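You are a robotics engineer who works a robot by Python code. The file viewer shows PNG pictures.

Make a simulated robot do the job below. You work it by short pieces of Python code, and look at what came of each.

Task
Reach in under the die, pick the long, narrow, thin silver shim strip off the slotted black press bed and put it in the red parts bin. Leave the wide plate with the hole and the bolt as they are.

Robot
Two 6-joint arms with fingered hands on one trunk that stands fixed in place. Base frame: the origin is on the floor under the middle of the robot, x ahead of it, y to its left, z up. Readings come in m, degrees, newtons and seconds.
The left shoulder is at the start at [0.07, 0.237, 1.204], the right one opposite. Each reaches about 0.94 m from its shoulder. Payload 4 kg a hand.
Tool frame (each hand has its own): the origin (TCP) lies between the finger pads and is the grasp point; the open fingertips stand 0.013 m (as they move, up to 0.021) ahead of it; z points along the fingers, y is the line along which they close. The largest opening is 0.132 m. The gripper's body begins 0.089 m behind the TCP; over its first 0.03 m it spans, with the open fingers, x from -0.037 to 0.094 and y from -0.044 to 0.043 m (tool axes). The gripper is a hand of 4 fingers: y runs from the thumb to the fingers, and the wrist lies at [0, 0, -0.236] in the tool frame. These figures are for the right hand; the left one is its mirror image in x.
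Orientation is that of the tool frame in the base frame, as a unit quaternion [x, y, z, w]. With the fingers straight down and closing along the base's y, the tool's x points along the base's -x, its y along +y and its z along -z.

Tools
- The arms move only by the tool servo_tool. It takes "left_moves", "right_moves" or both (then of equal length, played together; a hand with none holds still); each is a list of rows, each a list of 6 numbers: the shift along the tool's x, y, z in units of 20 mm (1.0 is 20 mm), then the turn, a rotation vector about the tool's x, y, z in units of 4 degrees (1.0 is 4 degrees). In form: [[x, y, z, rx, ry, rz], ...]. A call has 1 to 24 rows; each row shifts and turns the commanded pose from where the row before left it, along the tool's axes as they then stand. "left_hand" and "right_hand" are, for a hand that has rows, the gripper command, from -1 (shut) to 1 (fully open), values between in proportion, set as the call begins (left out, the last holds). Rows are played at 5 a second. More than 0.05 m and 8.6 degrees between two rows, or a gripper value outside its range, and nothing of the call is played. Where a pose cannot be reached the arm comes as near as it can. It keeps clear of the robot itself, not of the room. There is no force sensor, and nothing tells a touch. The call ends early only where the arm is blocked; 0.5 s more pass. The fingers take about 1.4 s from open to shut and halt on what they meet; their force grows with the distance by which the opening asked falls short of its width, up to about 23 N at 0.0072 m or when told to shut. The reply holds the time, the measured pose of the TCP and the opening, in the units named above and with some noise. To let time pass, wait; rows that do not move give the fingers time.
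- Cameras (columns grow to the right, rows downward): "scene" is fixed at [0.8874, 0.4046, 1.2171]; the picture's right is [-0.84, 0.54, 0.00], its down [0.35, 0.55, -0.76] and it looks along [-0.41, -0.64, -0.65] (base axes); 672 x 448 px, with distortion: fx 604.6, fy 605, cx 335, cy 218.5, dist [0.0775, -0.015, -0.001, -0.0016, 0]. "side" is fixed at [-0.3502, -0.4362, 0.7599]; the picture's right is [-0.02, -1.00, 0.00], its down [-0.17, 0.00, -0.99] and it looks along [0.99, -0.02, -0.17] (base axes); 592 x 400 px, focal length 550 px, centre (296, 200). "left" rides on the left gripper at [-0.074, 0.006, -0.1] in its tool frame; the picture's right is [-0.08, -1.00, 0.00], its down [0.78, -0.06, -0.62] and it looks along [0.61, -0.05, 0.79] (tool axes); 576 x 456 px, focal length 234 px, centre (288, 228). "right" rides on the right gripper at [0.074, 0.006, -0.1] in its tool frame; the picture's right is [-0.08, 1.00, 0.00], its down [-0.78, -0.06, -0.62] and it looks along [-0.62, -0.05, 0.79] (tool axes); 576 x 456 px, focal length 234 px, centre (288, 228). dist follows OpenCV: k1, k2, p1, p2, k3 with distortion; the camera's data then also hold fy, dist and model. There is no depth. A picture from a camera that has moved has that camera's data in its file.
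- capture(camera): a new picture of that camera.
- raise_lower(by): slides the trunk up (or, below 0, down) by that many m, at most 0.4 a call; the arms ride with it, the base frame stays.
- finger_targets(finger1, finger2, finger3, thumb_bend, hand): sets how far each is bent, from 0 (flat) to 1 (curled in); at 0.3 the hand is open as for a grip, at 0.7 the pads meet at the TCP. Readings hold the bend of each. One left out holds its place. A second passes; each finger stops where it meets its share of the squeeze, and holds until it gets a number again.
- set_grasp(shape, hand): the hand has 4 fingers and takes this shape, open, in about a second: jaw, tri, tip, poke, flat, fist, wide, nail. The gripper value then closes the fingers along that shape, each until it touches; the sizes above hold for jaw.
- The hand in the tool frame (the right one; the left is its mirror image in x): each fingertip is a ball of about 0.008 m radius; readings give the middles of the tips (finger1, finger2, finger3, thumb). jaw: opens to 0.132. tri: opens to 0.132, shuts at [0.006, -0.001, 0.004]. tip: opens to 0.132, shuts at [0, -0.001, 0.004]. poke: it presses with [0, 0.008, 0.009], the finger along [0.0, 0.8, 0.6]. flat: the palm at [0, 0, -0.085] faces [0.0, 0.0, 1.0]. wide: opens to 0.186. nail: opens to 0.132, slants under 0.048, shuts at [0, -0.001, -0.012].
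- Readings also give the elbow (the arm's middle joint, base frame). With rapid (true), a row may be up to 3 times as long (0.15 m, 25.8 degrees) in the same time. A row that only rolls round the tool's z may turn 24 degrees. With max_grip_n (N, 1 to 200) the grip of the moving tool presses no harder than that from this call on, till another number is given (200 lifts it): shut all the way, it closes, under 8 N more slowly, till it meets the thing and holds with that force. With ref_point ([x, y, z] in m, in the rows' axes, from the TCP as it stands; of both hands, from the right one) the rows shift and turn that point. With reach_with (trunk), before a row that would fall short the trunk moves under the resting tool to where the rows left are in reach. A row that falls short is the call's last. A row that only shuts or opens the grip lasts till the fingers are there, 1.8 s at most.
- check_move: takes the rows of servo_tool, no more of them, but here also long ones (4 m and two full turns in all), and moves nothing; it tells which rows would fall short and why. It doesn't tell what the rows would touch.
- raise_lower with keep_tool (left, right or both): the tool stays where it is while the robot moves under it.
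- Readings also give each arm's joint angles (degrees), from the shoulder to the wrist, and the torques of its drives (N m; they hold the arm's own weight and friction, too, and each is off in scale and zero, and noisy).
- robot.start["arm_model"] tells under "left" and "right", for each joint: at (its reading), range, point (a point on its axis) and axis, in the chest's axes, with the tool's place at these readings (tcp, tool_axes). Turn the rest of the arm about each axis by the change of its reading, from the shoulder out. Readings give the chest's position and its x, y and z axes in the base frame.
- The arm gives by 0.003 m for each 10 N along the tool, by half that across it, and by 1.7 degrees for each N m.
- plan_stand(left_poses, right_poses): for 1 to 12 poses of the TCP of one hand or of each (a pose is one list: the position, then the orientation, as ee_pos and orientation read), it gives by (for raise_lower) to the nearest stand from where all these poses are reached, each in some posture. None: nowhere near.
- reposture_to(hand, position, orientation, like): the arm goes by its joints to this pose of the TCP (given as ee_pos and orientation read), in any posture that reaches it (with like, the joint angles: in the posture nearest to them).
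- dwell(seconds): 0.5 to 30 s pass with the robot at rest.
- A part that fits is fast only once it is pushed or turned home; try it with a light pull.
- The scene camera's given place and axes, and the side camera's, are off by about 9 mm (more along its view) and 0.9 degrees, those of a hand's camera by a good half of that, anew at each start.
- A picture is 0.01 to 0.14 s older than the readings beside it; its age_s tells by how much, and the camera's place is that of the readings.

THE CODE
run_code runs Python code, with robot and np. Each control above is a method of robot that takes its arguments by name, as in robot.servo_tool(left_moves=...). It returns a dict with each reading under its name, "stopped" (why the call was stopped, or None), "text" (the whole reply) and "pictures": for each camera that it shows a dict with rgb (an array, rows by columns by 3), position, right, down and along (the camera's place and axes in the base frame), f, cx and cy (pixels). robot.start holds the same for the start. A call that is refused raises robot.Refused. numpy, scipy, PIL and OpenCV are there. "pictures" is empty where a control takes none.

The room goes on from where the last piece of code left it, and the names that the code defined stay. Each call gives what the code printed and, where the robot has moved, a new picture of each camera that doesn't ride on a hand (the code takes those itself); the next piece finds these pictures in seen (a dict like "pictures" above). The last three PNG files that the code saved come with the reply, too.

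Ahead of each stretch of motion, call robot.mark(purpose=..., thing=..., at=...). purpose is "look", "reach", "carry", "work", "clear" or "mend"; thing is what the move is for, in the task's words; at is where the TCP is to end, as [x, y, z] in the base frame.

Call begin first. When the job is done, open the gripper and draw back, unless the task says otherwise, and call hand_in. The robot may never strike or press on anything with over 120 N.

Request:
begin()

```text
The code runs in /workdir/runs/start0.
time: 0.0
left_ee_pos: [0.5786, 0.2367, 0.7689]
left_orientation: [0.001, 1.0, 0.0, 0.0]
left_width: 0.1321
left_shape: jaw
left_bend: [0.3, 0.3, 0.3, 0.3]
left_fingertips: [[-0.0233, 0.0734, 0.0038], [-0.0001, 0.0734, 0.0044], [0.0231, 0.0738, 0.0043], [-0.0001, -0.0759, 0.0038]]
left_joint angles: [25.8, 0.0, 0.0, 88.3, 0.0, -114.1, 90.0]
left_joint torques: [18.61, 2.03, -1.1, 7.53, 0.09, 0.1, -0.03]
left_elbow: [0.2526, 0.2395, 0.8969]
right_ee_pos: [0.2483, -0.3229, 0.769]
right_orientation: [0.0, 1.0, -0.001, -0.001]
right_width: 0.1321
right_shape: jaw
right_bend: [0.3, 0.3, 0.3, 0.3]
right_fingertips: [[0.0228, 0.0739, 0.0051], [-0.0001, 0.0741, 0.0045], [-0.023, 0.0737, 0.0053], [-0.001, -0.0753, 0.0035]]
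right_joint angles: [-35.4, 56.0, 0.0, 143.4, 42.6, -91.2, -48.3]
right_joint torques: [1.24, 8.49, -0.39, 7.83, 0.24, -0.1, -0.16]
right_elbow: [-0.0194, -0.5354, 1.0243]
trunk travel left (down, up): [-0.686, 0.254]
chest position: [0.0012, -0.0001, 1.2039]
chest axes: [[1.0, 0.0002, -0.0003], [-0.0002, 1.0, 0.0], [0.0003, 0.0, 1.0]]
at 0 s; pictures: scene, side
```

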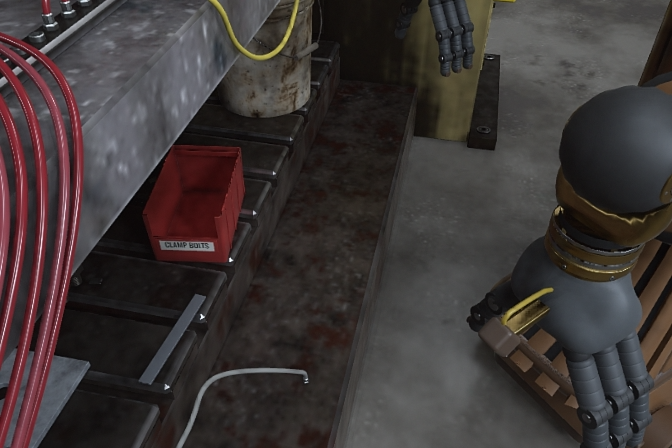

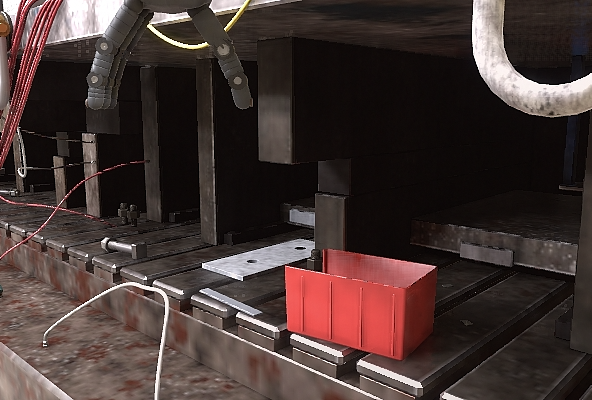

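```python
from PIL import Image
import cv2, json
print(robot.start.keys())
print(json.dumps(robot.start['arm_model'],default=lambda o: np.array(o).tolist()))
P={}
for c in ['scene','side','left','right']:
    r=robot.capture(camera=c)
    p=r['pictures'][c]; P[c]=p
    print(c,{k:(v if k!='rgb' else v.shape) for k,v in p.items()})
def save(name,rgb,s=2,box=None,gamma=1):
    a=rgb
    if box: a=a[box[1]:box[3],box[0]:box[2]]
    if gamma!=1: a=(255*(a/255.)**gamma).astype(np.uint8)
    Image.fromarray(a).resize((int(a.shape[1]*s),int(a.shape[0]*s)),Image.BICUBIC).save(name)
save('a.png',P['left']['rgb'],2,gamma=.7)
save('b.png',P['right']['rgb'],2,gamma=.7)
save('c.png',P['scene']['rgb'],2,gamma=.6)
```

```text
dict_keys(['stopped', 'text', 'time', 'left_ee_pos', 'left_orientation', 'left_width', 'left_shape', 'left_bend', 'left_fingertips', 'left_joint angles', 'left_joint torques', 'left_elbow', 'right_ee_pos', 'right_orientation', 'right_width', 'right_shape', 'right_bend', 'right_fingertips', 'right_joint angles', 'right_joint torques', 'right_elbow', 'trunk travel left (down, up)', 'chest position', 'chest axes', 'pictures', 'arm_model'])
{"left": {"at": [25.82, 0.0, 0.0, 88.32, 0.0, -114.14, 90.0], "range": [[-66.0, 170.0], [-23.0, 147.0], [0.0, 0.0], [2.0, 144.0], [-164.0, 164.0], [-115.0, 115.0], [-172.0, 172.0]], "point": [[0.0697, 0.1638, 0.0003], [0.0697, 0.2368, 0.0003], [0.1165, 0.2368, -0.0965], [0.254, 0.2368, -0.3087], [0.3666, 0.2368, -0.2925], [0.5785, 0.2368, -0.1974], [0.5785, 0.2368, -0.2524]], "axis": [[0.0, -1.0, 0.0], [0.9001, 0.0, 0.4358], [0.0, 0.0, 0.0], [0.0, -1.0, 0.0], [-0.9124, 0.0, -0.4092], [0.0, -1.0, 0.0], [-0.0003, 0.0, 1.0]], "slides": [false, false, false, false, false, false, false], "tcp": [0.5786, 0.2368, -0.4338], "tool_axes": [[-1.0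, 0.0, -0.0003], [0.0, 1.0, 0.0], [0.0003, 0.0, -1.0]]}, "right": {"at": [-35.37, 56.0, 0.0, 143.37, 42.6, -91.19, -48.27], "range": [[-66.0, 170.0], [-23.0, 147.0], [0.0, 0.0], [2.0, 144.0], [-164.0, 164.0], [-115.0, 115.0], [-172.0, 172.0]], "point": [[0.0697, -0.1637, 0.0003], [0.0697, -0.2367, 0.0003], [0.0349, -0.3258, -0.0488], [-0.0207, -0.5338, -0.1812], [0.0753, -0.4766, -0.202], [0.2486, -0.322, -0.1972], [0.2486, -0.322, -0.2522]], "axis": [[0.0, -1.0, 0.0], [-0.8156, 0.0, 0.5786], [0.0, 0.0, 0.0], [0.4797, -0.5591, 0.6762], [0.7463, 0.6653, 0.0207], [0.6655, -0.7464, -0.0006], [-0.0005, 0.0004, -1.0]], "slides": [false, false, false, false, false, false, false], "tcp": [0.2485, -0.3219, -0.4335], "tool_axes": [[-1.0, 0.0002, 0.0005], [0.0002, 1.0, 0.0004], [-0.0005, 0.0004, -1.0]]}}
scene {'position': array([0.8874, 0.4046, 1.2171]), 'right': array([-0.8437,  0.5367,  0.    ]), 'down': array([ 0.3472,  0.5457, -0.7627]), 'along': array([-0.4093, -0.6435, -0.6468]), 'f': 604.6, 'cx': 335.0, 'cy': 218.5, 'fy': 605.0, 'dist': array([ 0.0775, -0.015 , -0.001 , -0.0016,  0.    ]), 'model': 'radial', 'age_s': 0.115, 'rgb': (448, 672, 3)}
side {'position': array([-0.3502, -0.4362,  0.7599]), 'right': array([-0.0203, -0.9998,  0.    ]), 'down': array([-0.1685,  0.0034, -0.9857]), 'along': array([ 0.9855, -0.02  , -0.1685]), 'f': 549.5, 'cx': 296.0, 'cy': 200.0, 'age_s': 0.137, 'rgb': (400, 592, 3)}
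left {'position': array([0.6524, 0.2438, 0.8702]), 'right': array([ 0.078 , -0.997 , -0.0012]), 'down': array([-0.7852, -0.0621,  0.6161]), 'along': array([-0.6143, -0.0471, -0.7877]), 'f': 234.1, 'cx': 288.0, 'cy': 228.0, 'age_s': 0.135, 'rgb': (456, 576, 3)}
right {'position': array([ 0.1751, -0.3163,  0.8693]), 'right': array([7.69e-02, 9.97e-01, 5.00e-04]), 'down': array([ 0.7853, -0.061 ,  0.6161]), 'along': array([ 0.6144, -0.0469, -0.7876]), 'f': 234.1, 'cx': 288.0, 'cy': 228.0, 'age_s': 0.137, 'rgb': (456, 576, 3)}
at 0 s; pictures: a.png, b.png, c.png
```

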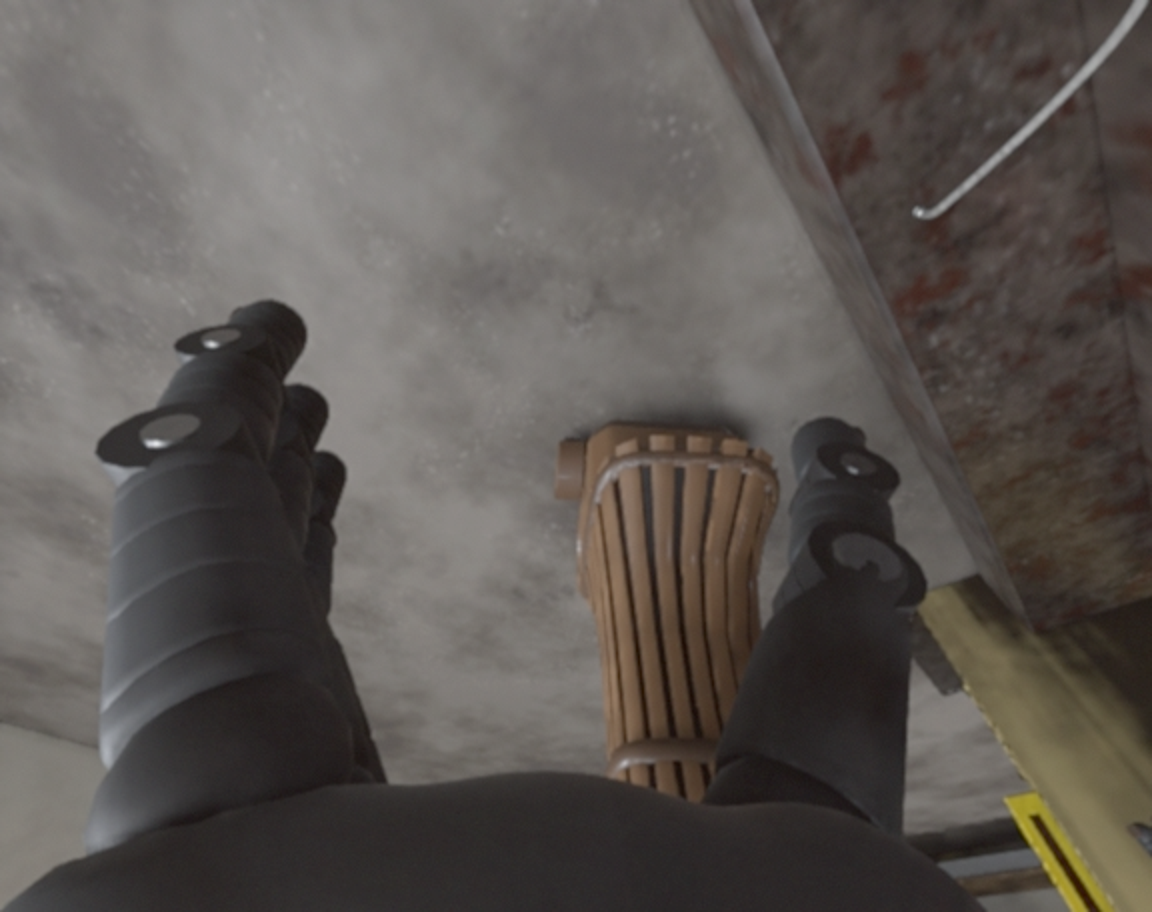

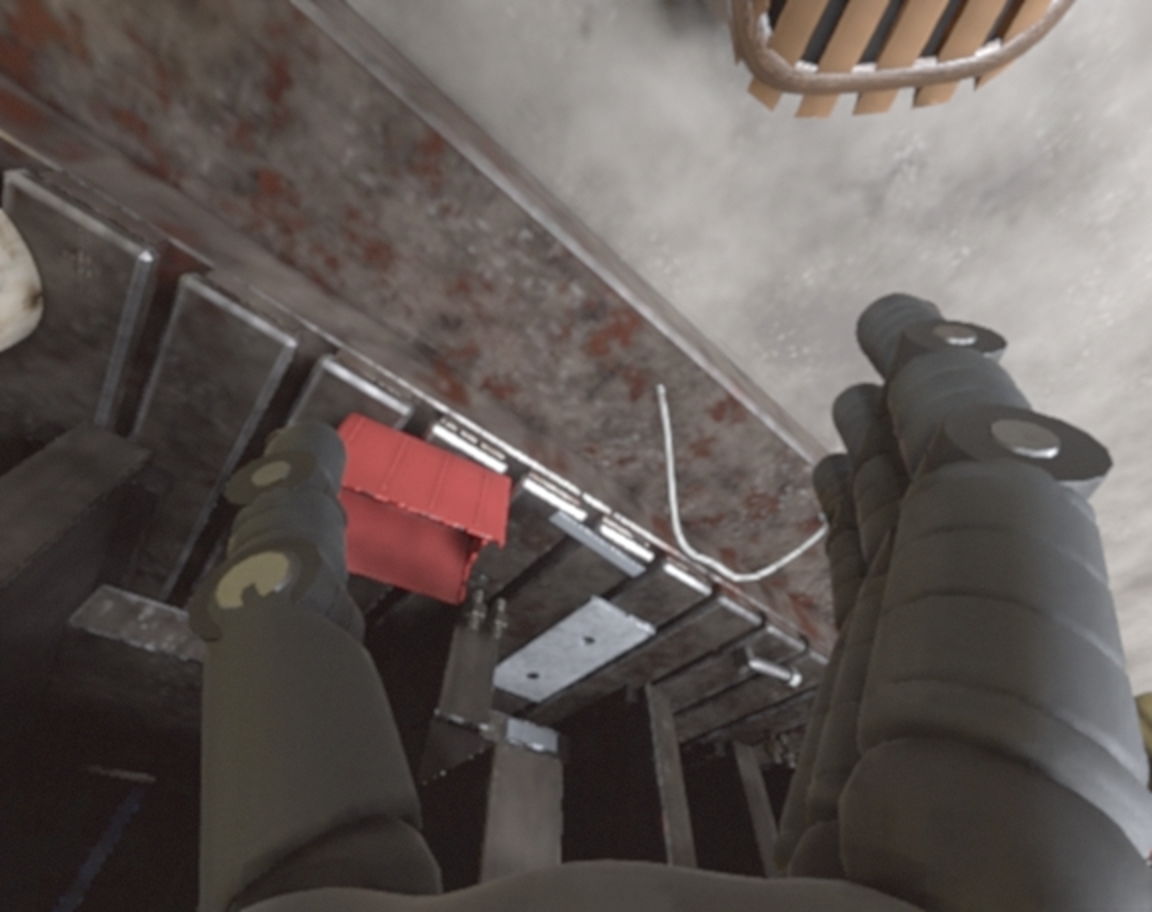

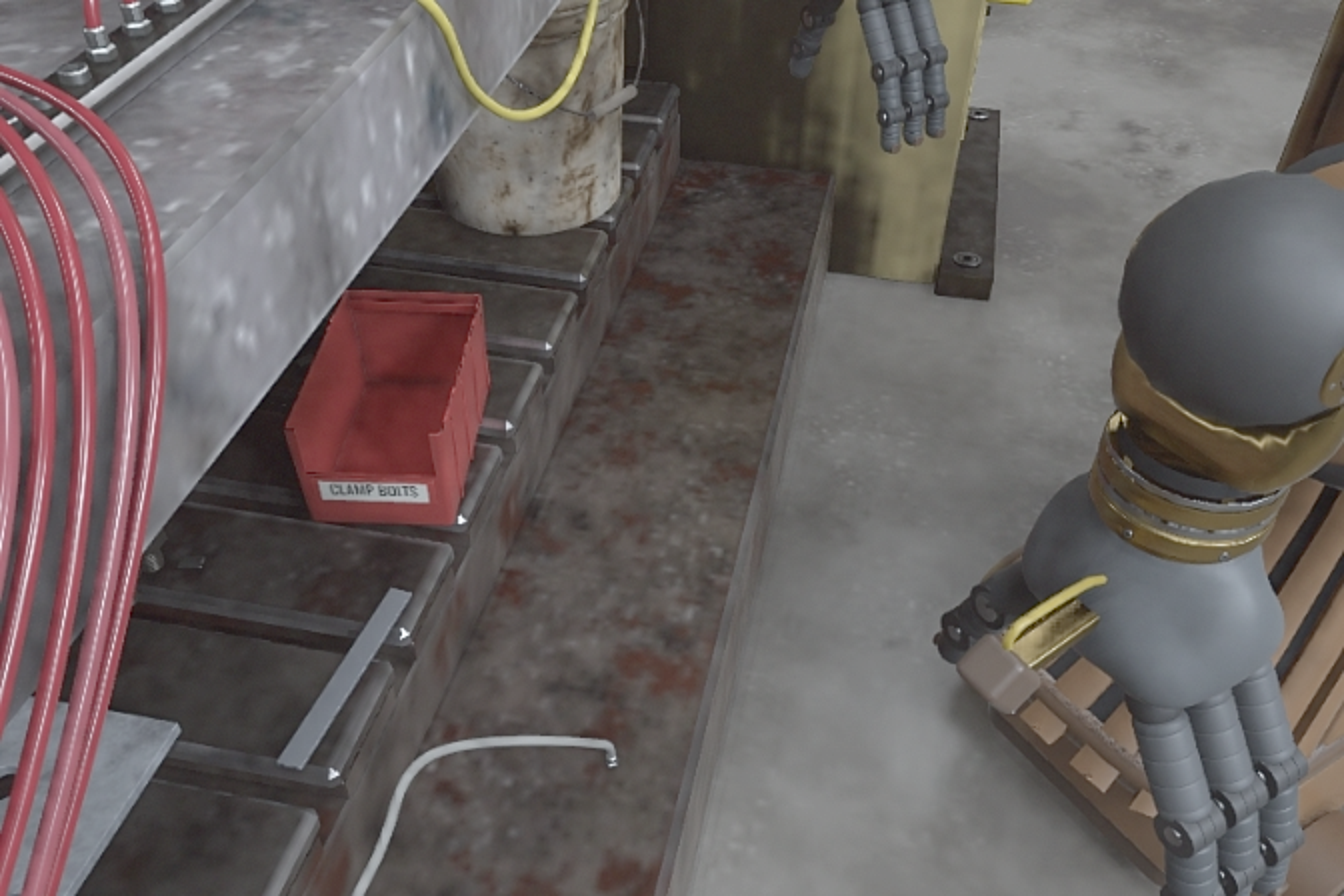

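```python
save('a.png',P['side']['rgb'],2.4,gamma=.6)
save('b.png',P['side']['rgb'],5,box=(170,220,450,380),gamma=.7)
save('c.png',P['scene']['rgb'],5,box=(60,220,320,420),gamma=.6)
```

```text
at 0 s; pictures: a.png, b.png, c.png
```

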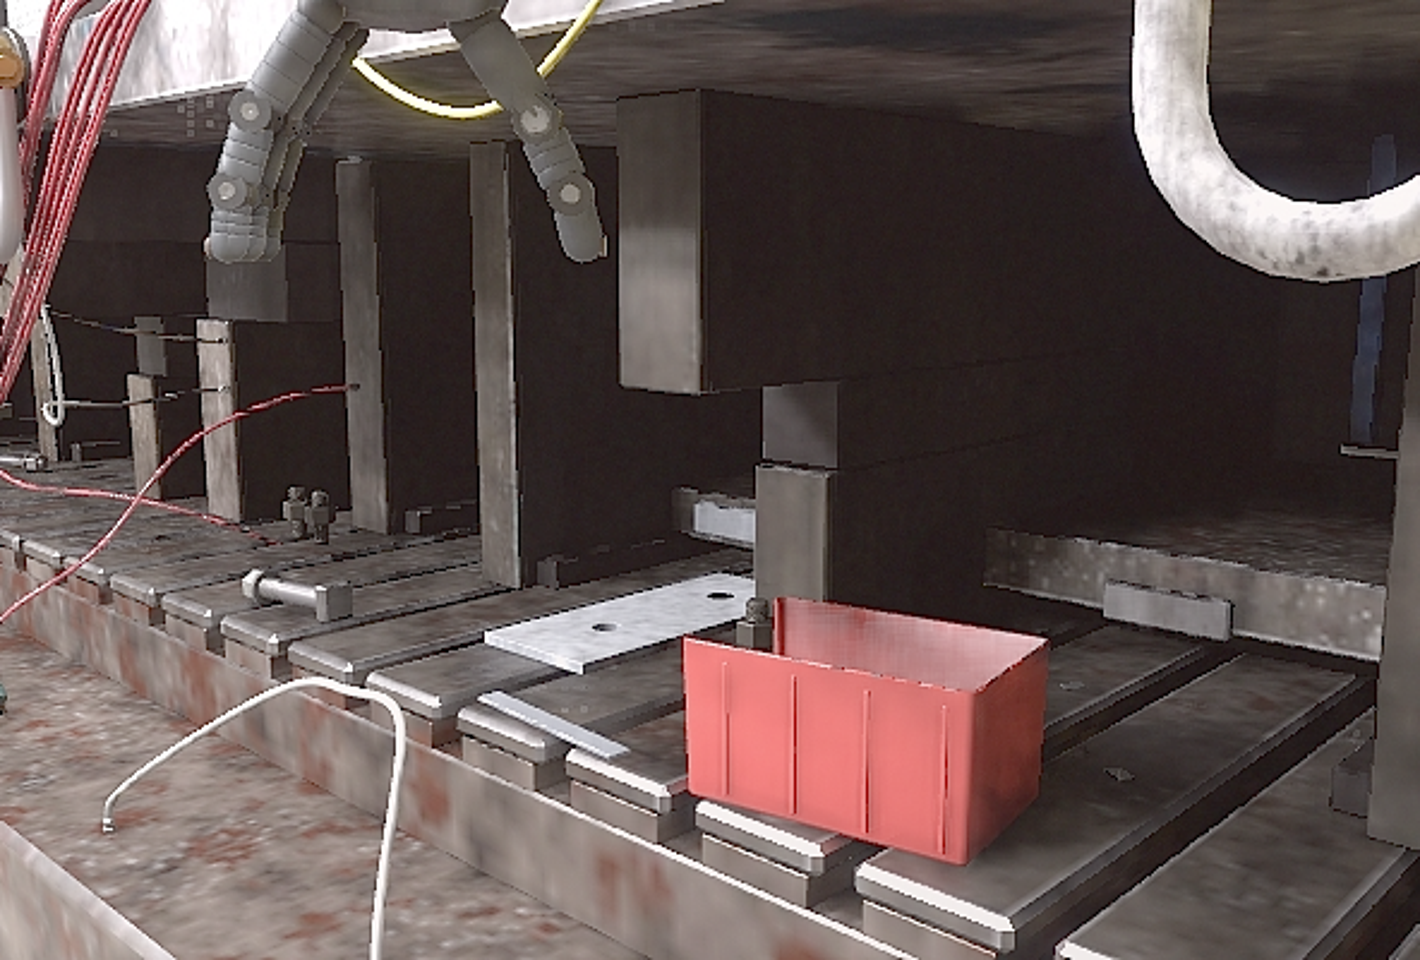

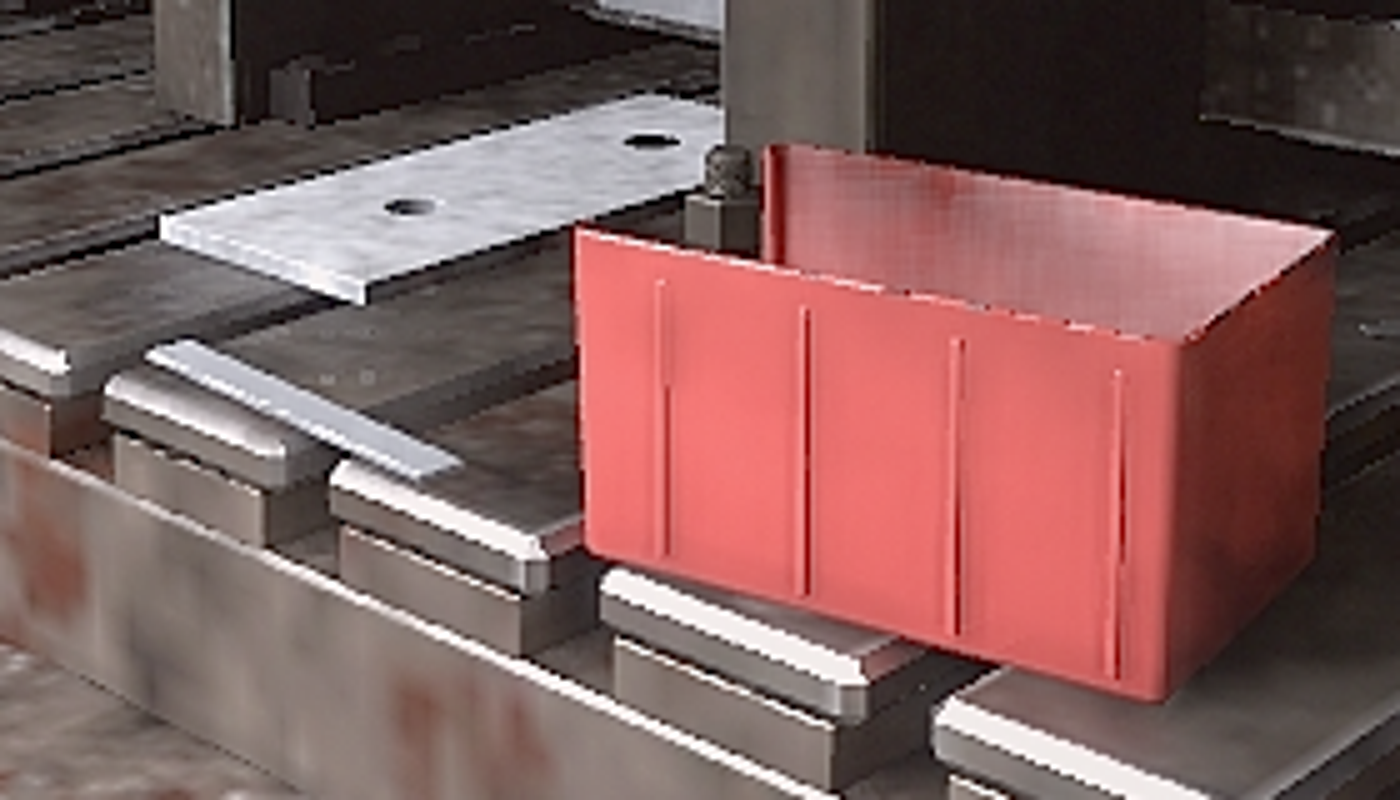

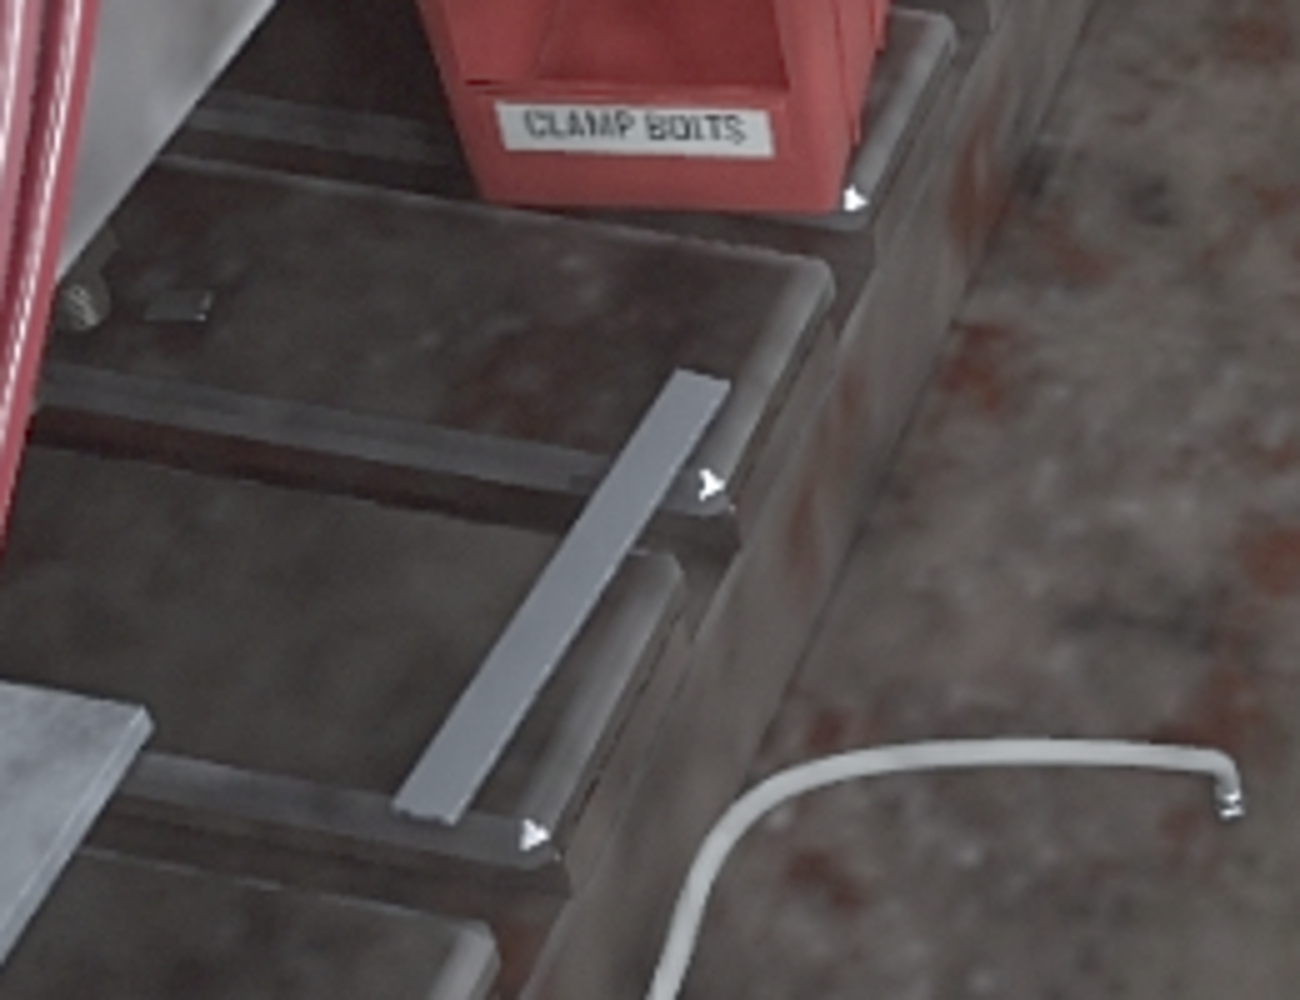

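```python
from scipy.spatial.transform import Rotation as Rot
from scipy.optimize import least_squares
np.set_printoptions(precision=4,suppress=True)
def ray(p,uv):
    u,v=uv
    fy=p.get('fy',p['f'])
    if 'dist' in p:
        K=np.array([[p['f'],0,p['cx']],[0,fy,p['cy']],[0,0,1]])
        x,y=cv2.undistortPoints(np.array([[[u,v]]],float),K,np.array(p['dist'],float))[0,0]
    else: x,y=(u-p['cx'])/p['f'],(v-p['cy'])/fy
    d=np.array(p['along'])+x*np.array(p['right'])+y*np.array(p['down'])
    return np.array(p['position']),d/np.linalg.norm(d)
def proj(p,X):
    X=np.atleast_2d(X)-p['position']
    c=np.stack([X@p['right'],X@p['down'],X@p['along']],1)
    K=np.array([[p['f'],0,p['cx']],[0,p.get('fy',p['f']),p['cy']],[0,0,1]])
    return cv2.projectPoints(c,np.zeros(3),np.zeros(3),K,np.array(p.get('dist',np.zeros(5)),float))[0][:,0]
def tri(obs):
    A=np.zeros((3,3));b=np.zeros(3);R=[]
    for p,uv in obs:
        o,d=ray(p,uv);M=np.eye(3)-np.outer(d,d);A+=M;b+=M@o;R.append((o,M))
    X=np.linalg.solve(A,b)
    return X,np.array([np.linalg.norm(M@(X-o)) for o,M in R])
def onz(p,uv,z):
    o,d=ray(p,uv);return o+d*(z-o[2])/d[2]
sc=lambda u,v:(60+u/5,220+v/5)
sd=lambda u,v:(170+u/5,220+v/5)
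sc2=lambda u,v:(u/2,v/2)
pairs={'s_bin_in':(sc(678,369),sd(465,463)),'s_bin_out':(sc(730,381),sd(418,474)),'s_far_in':(sc(393,806),sd(190,340)),'s_far_out':(sc(455,822),sd(145,352)),
'plate_corner':(sc(147,708),sd(362,282)),
'bin_top_front_out':(sc2(437,434),sd(577,227)),'bin_top_front_in':(sc2(287,430),sd(768,146)),'bin_top_back_out':(sc2(481,295),sd(1180,342)),'bin_top_back_in':(sc2(347,291),sd(1336,232)),
'bin_bot_front_out':(sc(835,212),sd(588,555)),
'cable_end':(sc(1230,812),(108/2.4,828/2.4)),
'cornerA':(sc(532,835),sd(110,385)),'cornerB':(sc(708,485),sd(338,468)),'cornerC':(sc(853,200),sd(610,575)),
}
for k,(a,b) in pairs.items():
    print(k,*tri([(P['scene'],a),(P['side'],b)]))
save('a.png',P['right']['rgb'],6,box=(160,180,380,380),gamma=.7)
```

```text
s_bin_in [ 0.6868 -0.3959  0.3604] [0.0055 0.0055]
s_bin_out [ 0.673  -0.3783  0.3616] [0.0057 0.0057]
s_far_in [ 0.8387 -0.2662  0.3598] [0.0049 0.0049]
s_far_out [ 0.8237 -0.2488  0.3597] [0.0054 0.0054]
plate_corner [ 0.8945 -0.3396  0.3694] [0.0055 0.0055]
bin_top_front_out [ 0.6047 -0.4402  0.4815] [0.0055 0.0055]
bin_top_front_in [ 0.72   -0.5175  0.4818] [0.0067 0.0067]
bin_top_back_out [ 0.4697 -0.6278  0.4831] [0.005 0.005]
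bin_top_back_in [ 0.5886 -0.7095  0.4833] [0.0055 0.0055]
bin_bot_front_out [ 0.6008 -0.444   0.3582] [0.0054 0.0054]
cable_end [ 0.5898 -0.0608  0.3667] [0.0557 0.0557]
cornerA [ 0.8037 -0.2365  0.3516] [0.0054 0.0054]
cornerB [ 0.6981 -0.344   0.3535] [0.0045 0.0045]
cornerC [ 0.5905 -0.4514  0.3543] [0.0046 0.0046]
at 0 s; pictures: a.png
```

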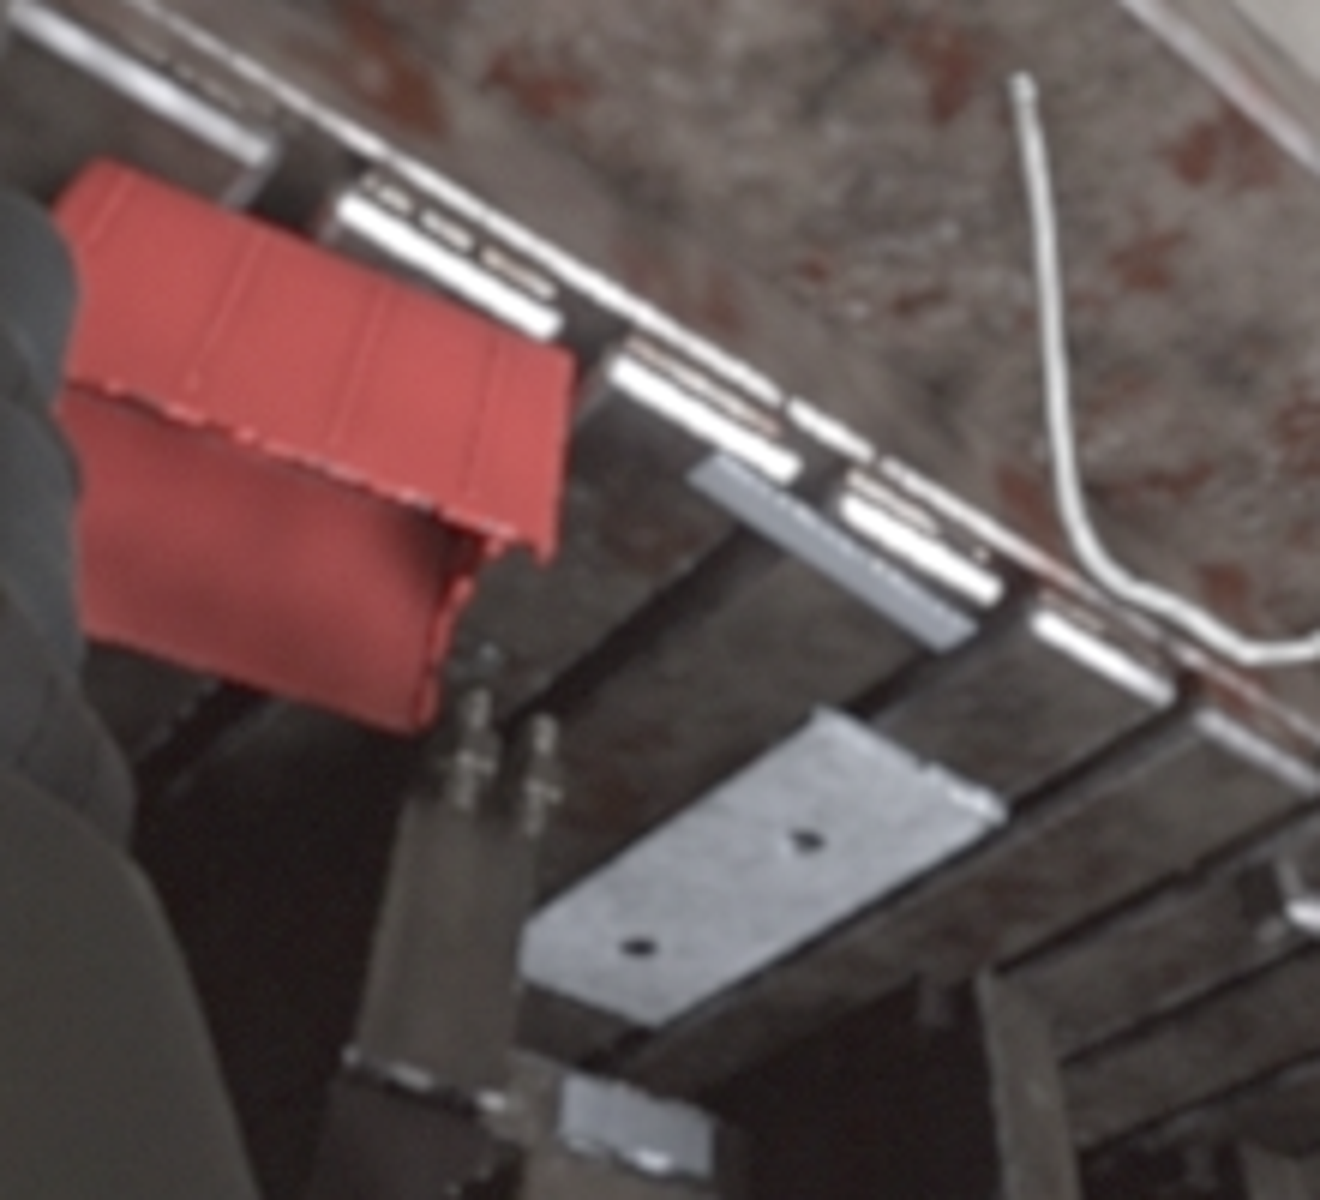

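```python
def plane(p,a,b):
    o,d1=ray(p,a);_,d2=ray(p,b);n=np.cross(d1,d2);n/=np.linalg.norm(n);return n,n@o
n1,c1=plane(P['scene'],sc2(150,540),sc2(555,5))
n2,c2=plane(P['side'],(85/2.4,110/2.4),(715/2.4,2/2.4))
d=np.cross(n1,n2);d/=np.linalg.norm(d);print('dir',d)
for x in [0.4,0.6,0.8,1.0]:
    X=np.linalg.solve(np.array([n1,n2,[1,0,0]]),[c1,c2,x]);print(X, 'n',(X[0]-X[1])/2**.5,'u',(X[0]+X[1])/2**.5)
un=lambda X:np.array([(X[0]+X[1])/2**.5,(X[0]-X[1])/2**.5,X[2]])
for k,(a,b) in pairs.items():
    print(k,un(tri([(P['scene'],a),(P['side'],b)])[0]))
X,e=tri([(P['scene'],sc2(522,116)),(P['side'],(460/2.4,112/2.4))]);print('yellow',X,e,un(X))
rc=lambda u,v:(160+u/6,180+v/6)
X,e=tri([(P['scene'],sc(1230,812)),(P['right'],rc(1020,80))]);print('cable end',X,e,un(X))
X,e=tri([(P['side'],(108/2.4,828/2.4)),(P['right'],rc(1020,80))]);print('cable end',X,e,un(X))
for k,uv in {'s_bin_in':rc(690,480),'s_bin_out':rc(722,452),'s_far_in':rc(938,652),'s_far_out':rc(978,626),'plate_corner':rc(820,712)}.items():
    print(k,*tri([(P['scene'],pairs[k][0]),(P['side'],pairs[k][1]),(P['right'],uv)]), onz(P['right'],uv,0.36))
# fingertips overlay
st=robot.start
def pose(r,h): return np.array(r[h+'_ee_pos']),Rot.from_quat(r[h+'_orientation'])
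def overlay(p,pts,name,s=2,box=None,gamma=.6,lines=None):
    a=p['rgb'];box=box or (0,0,a.shape[1],a.shape[0])
    a=a[box[1]:box[3],box[0]:box[2]]
    a=(255*(a/255.)**gamma).astype(np.uint8)
    a=np.ascontiguousarray(np.array(Image.fromarray(a).resize((int(a.shape[1]*s),int(a.shape[0]*s)),Image.BICUBIC)))
    for uv in proj(p,np.array(pts,float)):
        if np.all(np.abs(uv)<5000): cv2.circle(a,(int((uv[0]-box[0])*s),int((uv[1]-box[1])*s)),3,(0,255,0),-1)
    for L in lines or []:
        q=(proj(p,np.array(L,float))-np.array(box[:2]))*s
        cv2.polylines(a,[q.astype(np.int32)],False,(255,255,0),1)
    Image.fromarray(a).save(name)
tips=[]
for h in ['left','right']:
    t,R=pose(st,h);tips+=list(t+R.apply(st[h+'_fingertips']))
overlay(P['side'],tips[4:],'a.png',6,(60,0,280,130))
overlay(P['scene'],tips,'b.png',8,(380,0,500,90))
overlay(P['right'],tips[4:],'c.png',2)
```

```text
dir [-0.6988 -0.7153 -0.0035]
[ 0.4    -0.4544  0.8953] n 0.6041226967388434 u -0.03843727178960544
[ 0.6    -0.2496  0.8963] n 0.600777733338484 u 0.24775040408537288
[ 0.8    -0.0449  0.8973] n 0.5974327699381247 u 0.5339380799603514
[1.     0.1598 0.8983] n 0.5940878065377649 u 0.82012575583533
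s_bin_in [0.2057 0.7656 0.3604]
s_bin_out [0.2083 0.7434 0.3616]
s_far_in [0.4048 0.7813 0.3598]
s_far_out [0.4065 0.7584 0.3597]
plate_corner [0.3924 0.8727 0.3694]
bin_top_front_out [0.1163 0.7388 0.4815]
bin_top_front_in [0.1432 0.875  0.4818]
bin_top_back_out [-0.1118  0.776   0.4831]
bin_top_back_in [-0.0855  0.9179  0.4833]
bin_bot_front_out [0.1108 0.7388 0.3582]
cable_end [0.374  0.46   0.3667]
cornerA [0.4011 0.7355 0.3516]
cornerB [0.2504 0.7369 0.3535]
cornerC [0.0984 0.7367 0.3543]
yellow [ 0.5639 -0.2875  0.8543] [0.0005 0.0005] [0.1954 0.602  0.8543]
cable end [ 0.5608 -0.2114  0.2091] [0.0014 0.0014] [0.2471 0.546  0.2091]
cable end [ 0.3735 -0.1856  0.459 ] [0.0757 0.0757] [0.1329 0.3953 0.459 ]
s_bin_in [ 0.6884 -0.3955  0.3619] [0.0046 0.0067 0.003 ] [ 0.6946 -0.3964  0.36  ]
s_bin_out [ 0.6733 -0.378   0.3619] [0.0057 0.0058 0.0006] [ 0.6758 -0.378   0.36  ]
s_far_in [ 0.84   -0.2673  0.361 ] [0.0032 0.0067 0.0037] [ 0.8461 -0.2693  0.36  ]
s_far_out [ 0.8238 -0.2479  0.3602] [0.0058 0.005  0.0013] [ 0.8243 -0.2466  0.36  ]
plate_corner [ 0.8933 -0.3402  0.3675] [0.0067 0.0048 0.0032] [ 0.8983 -0.3403  0.36  ]
at 0 s; pictures: a.png, b.png, c.png
```

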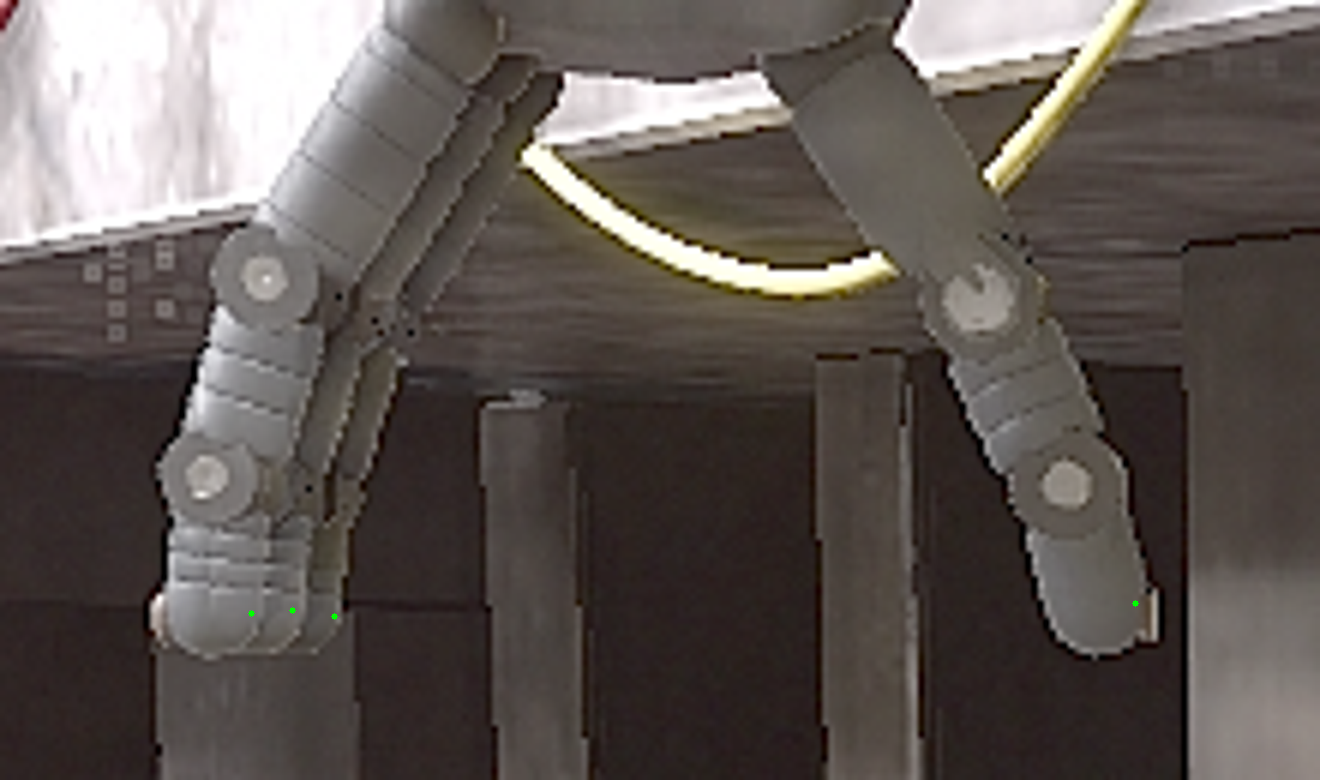

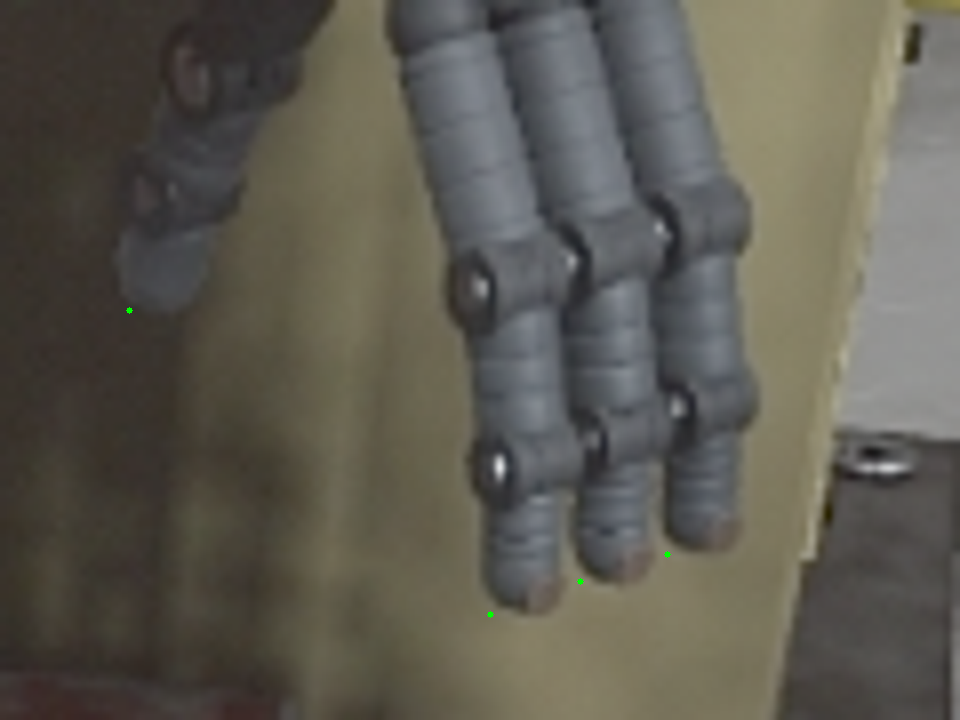

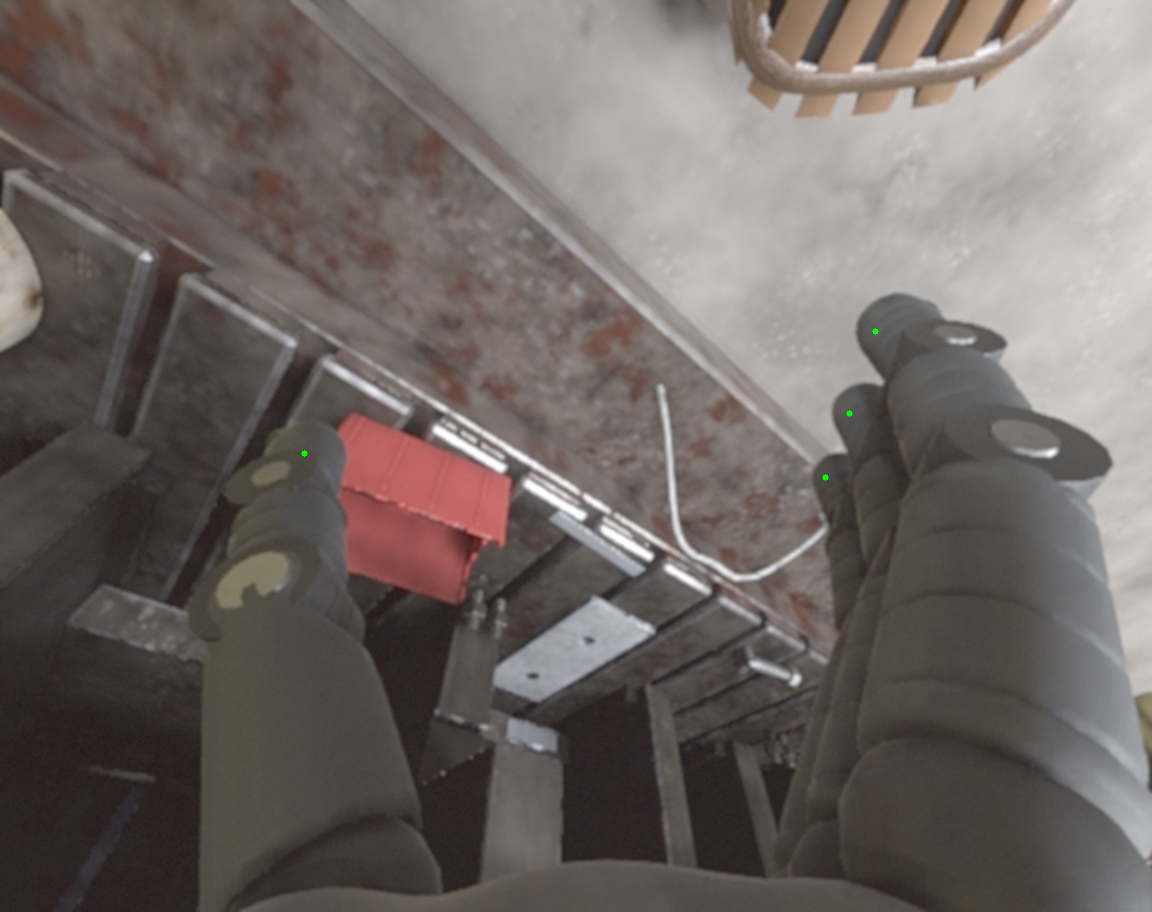

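```python
xyz=lambda u,n,z:np.array([(u+n)/2**.5,(u-n)/2**.5,z])
for k,uv in {'blockTR':(702/2.4,90/2.4),'blockTL':(617/2.4,97/2.4)}.items(): print(k,un(onz(P['side'],uv,0.895)))
print('post',un(onz(P['right'],rc(470,800),0.36)))
for uv in [(832,180),(790,380),(690,800)]: print('step edge',un(onz(P['scene'],sc2(*uv),0.2)))
print('pillar',un(onz(P['scene'],sc2(935,282),0.0)),un(onz(P['scene'],sc2(830,272),0.0)))
print('bucket',un(onz(P['scene'],sc2(530,236),0.36)))
X,e=tri([(P['scene'],sc(900,765)),(P['right'],rc(1070,520))]);print('cable',un(X),e)
X,e=tri([(P['scene'],sc(1230,812)),(P['left'],(918/2,212/2))]);print('cable end',un(X),e)
AM=st['arm_model']['right']
def fk(q,chest,AM=AM):
    pts=[np.array(p,float) for p in AM['point']]+[np.array(AM['tcp'],float)]
    ax=[np.array(a,float) for a in AM['axis']]
    Rt=np.array(AM['tool_axes'],float).T
    for i in range(7):
        if np.linalg.norm(ax[i])<.5: continue
        R=Rot.from_rotvec(ax[i]/np.linalg.norm(ax[i])*np.radians(q[i]-AM['at'][i])).as_matrix()
        for j in range(i+1,8): pts[j]=pts[i]+R@(pts[j]-pts[i])
        for j in range(i+1,7): ax[j]=R@ax[j]
        Rt=R@Rt
    return np.array(pts)+chest,Rt
def ik(p,R,chest,q0):
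    idx=[0,1,3,4,5,6];rg=np.array(AM['range'])[idx]
    def f(x):
        q=np.zeros(7);q[idx]=x;pts,Rt=fk(q,chest)
        return np.r_[pts[-1]-p,0.2*(Rot.from_matrix(Rt)*R.inv()).as_rotvec()]
    s=least_squares(f,np.clip(np.array(q0)[idx],rg[:,0]+.01,rg[:,1]-.01),bounds=(rg[:,0],rg[:,1]))
    q=np.zeros(7);q[idx]=s.x;return q,np.linalg.norm(s.fun)
def down(yaw): return Rot.from_euler('z',yaw,degrees=True)*Rot.from_quat([0,1,0,0])
G=np.array([0.756,-0.322,0.372]);B=np.array([0.596,-0.574,0.38])
poses=[list(G)+list(down(40.6).as_quat()),list(G+[0,0,.14])+list(down(40.6).as_quat()),list(B+[0,0,.14])+list(down(54).as_quat()),list(B)+list(down(54).as_quat())]
print(robot.plan_stand(right_poses=[[float(v) for v in p] for p in poses])['text'])
for by in [-.45,-.5,-.55,-.6]:
    ch=np.array([0.0012,0,1.204+by]);q=st['right_joint angles'];print(by)
    for p in poses:
        q,e=ik(np.array(p[:3]),Rot.from_quat(p[3:]),ch,q);pts,_=fk(q,ch);print('  ',q.round(0),round(e,4),'elbow',un(pts[3]))
```

```text
blockTR [0.2368 0.8764 0.895 ]
blockTL [0.3247 0.8607 0.895 ]
post [0.2862 1.0925 0.36  ]
step edge [-0.9857  0.4776  0.2   ]
step edge [-0.4112  0.4669  0.2   ]
step edge [0.2624 0.4665 0.2   ]
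pillar [-1.0182  0.2759  0.    ] [-1.0114  0.4665  0.    ]
bucket [-0.4428  0.8375  0.36  ]
cable [0.3599 0.6362 0.3805] [0.0134 0.0134]
cable end [0.2474 0.5462 0.2006] [0.0058 0.0058]
by: None
-0.45
   [  73.    7.    0.   10.    2.  -83. -138.] 0.002 elbow [0.0989 0.4952 0.6797]
   [  74.    7.    0.   32.    2. -106. -137.] 0.0 elbow [0.0979 0.4976 0.686 ]
   [  47.   42.    0.   69.   34. -115. -160.] 0.0224 elbow [-0.1353  0.5407  0.5975]
   [  41.   37.    0.   59.   28. -104. -163.] 0.0 elbow [-0.1217  0.5186  0.5575]
-0.5
   [  70.    7.    0.   25.    2.  -95. -137.] 0.0 elbow [0.0947 0.4929 0.6112]
   [  79.    7.    0.   30.    2. -109. -137.] 0.0 elbow [0.1012 0.5006 0.6654]
   [  77.   34.    0.   30.    8. -115. -172.] 0.0479 elbow [-0.0481  0.5687  0.6688]
   [  43.   38.    0.   63.   29. -111. -162.] 0.0 elbow [-0.1221  0.5276  0.5221]
-0.55
   [  71.    7.    0.   30.    2. -102. -137.] 0.0 elbow [0.0955 0.4949 0.5697]
   [  85.    7.    0.   25.    1. -111. -138.] 0.0 elbow [0.1033 0.5016 0.6574]
   [  91.   32.    0.   14.   -1. -115. -172.] 0.0488 elbow [-0.0386  0.5663  0.6936]
   [  47.   40.    0.   65.   30. -115. -161.] 0.0051 elbow [-0.1218  0.5367  0.4886]
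-0.6
   [  75.    7.    0.   32.    2. -107. -137.] 0.0 elbow [0.0985 0.4983 0.5411]
   [  97.    7.    0.   10.   -1. -107. -138.] 0.0017 elbow [0.099  0.4953 0.6779]
   [ 104.   31.    0.    2.   -8. -112. -172.] 0.0421 elbow [-0.0443  0.5541  0.7082]
   [  90.   32.    0.    2.   -1. -102. -172.] 0.052 elbow [-0.0365  0.5668  0.6336]
at 0 s; pictures: scene, side
```

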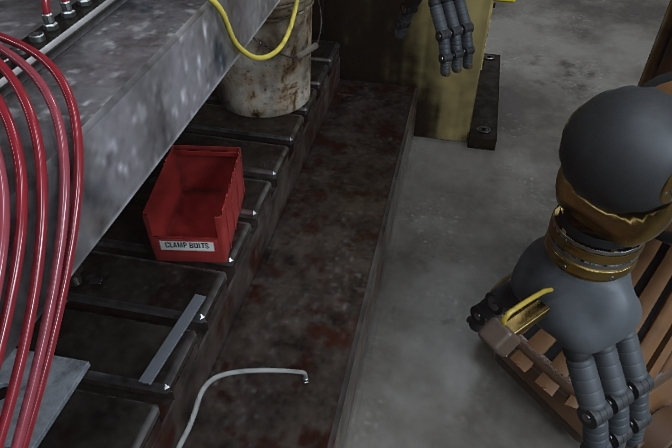

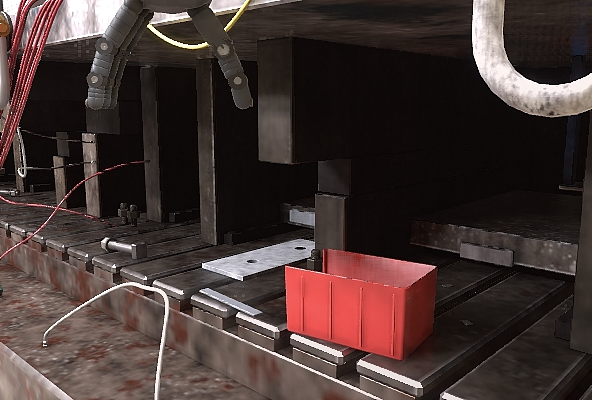

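```python
for a,b in [((495/2,748/2),(702/2.4,392/2.4)),((563/2,757/2),(621/2.4,386/2.4))]:
    X,e=tri([(P['right'],a),(P['side'],b)]);print('block',un(X),e)
print('bin bottom back',un(onz(P['side'],sd(1162,702),0.358)),un(onz(P['side'],sd(588,555),0.358)))
from scipy.spatial.transform import Slerp
def rows_from(p0,R0,pts):
    rows=[]
    for p,R in pts:
        rows.append([float(v) for v in np.r_[R0.inv().apply(p-p0)/0.02,np.degrees((R0.inv()*R).as_rotvec())/4]])
        p0,R0=p,R
    return rows
def ease(n): 
    s=np.arange(1,n+1)/n; return 0.5*s+0.5*(3*s**2-2*s**3)
def line(p0,R0,p1,R1,n,e=True):
    sl=Slerp([0,1],Rot.concatenate([R0,R1]));S=ease(n) if e else np.arange(1,n+1)/n
    return [(p0+(p1-p0)*s,sl(min(s,1))) for s in S]
by=-0.29
p0=np.array([0.2483,-0.3229,0.769+by]);ch=np.array([0.0012,0,1.204+by]);q=st['right_joint angles']
for p,R in line(p0,down(0),np.array([0.72,-0.30,0.47]),down(40.6),14):
    q,e=ik(p,R,ch,q);pts,_=fk(q,ch);print(un(p),q.round(0),round(e,4),'elbow',un(pts[3]))
for by in [-.35,-.4,-.45,-.5]:
    ch=np.array([0.0012,0,1.204+by]);q,e=ik(p,R,ch,q);print(by,q.round(0),round(e,4))
```

```text
block [0.2241 0.8667 0.6465] [0.0034 0.0034]
block [0.3053 0.8443 0.6456] [0.0002 0.0002]
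bin bottom back [-0.1077  0.774   0.358 ] [0.1072 0.7296 0.358 ]
[-0.0377  0.4175  0.4786] [-30.  49.   0. 141.  41. -97. -56.] 0.0 elbow [-0.3724  0.3451  0.6952]
[-0.0181  0.4354  0.4781] [ -23.   41.    0.  138.   39. -104.  -64.] 0.0 elbow [-0.339   0.3302  0.6545]
[0.0054 0.4566 0.4775] [ -16.   34.    0.  133.   35. -110.  -73.] 0.0 elbow [-0.2963  0.3227  0.6206]
[0.0319 0.4807 0.4768] [  -9.   28.    0.  128.   30. -114.  -81.] 0.0 elbow [-0.2492  0.3224  0.5966]
[0.0607 0.5068 0.4761] [  -3.   24.    0.  122.   27. -115.  -89.] 0.0044 elbow [-0.2115  0.3304  0.586 ]
[0.091  0.5344 0.4753] [   3.   20.    0.  116.   23. -115.  -97.] 0.0076 elbow [-0.1704  0.3395  0.5801]
[0.1221 0.5626 0.4745] [  10.   16.    0.  108.   18. -115. -105.] 0.0073 elbow [-0.1249  0.3509  0.5803]
[0.1532 0.5908 0.4737] [  17.   13.    0.   99.   14. -115. -112.] 0.0023 elbow [-0.0792  0.3663  0.589 ]
[0.1836 0.6183 0.4729] [  24.   10.    0.   89.   10. -113. -118.] 0.0 elbow [-0.0428  0.3832  0.6038]
[0.2124 0.6445 0.4722] [  30.    9.    0.   80.    8. -110. -122.] 0.0 elbow [-0.0124  0.4     0.6226]
[0.2389 0.6685 0.4715] [  36.    8.    0.   70.    6. -106. -127.] 0.0 elbow [0.0147 0.4166 0.6453]
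[0.2623 0.6898 0.4709] [  42.    7.    0.   59.    5. -101. -130.] 0.0 elbow [0.0385 0.4324 0.6715]
[0.2819 0.7076 0.4704] [  48.    6.    0.   48.    4.  -96. -133.] 0.0 elbow [0.059  0.4471 0.7007]
[0.297  0.7212 0.47  ] [  54.    6.    0.   36.    3.  -91. -135.] 0.0 elbow [0.0761 0.4601 0.7323]
-0.35 [  55.    6.    0.   46.    3. -101. -135.] 0.0
-0.4 [  57.    6.    0.   51.    3. -107. -135.] 0.0
-0.45 [  60.    6.    0.   53.    3. -113. -135.] 0.0
-0.5 [  66.    6.    0.   49.    3. -115. -135.] 0.011
at 0 s; pictures: none, as the robot has not moved
```

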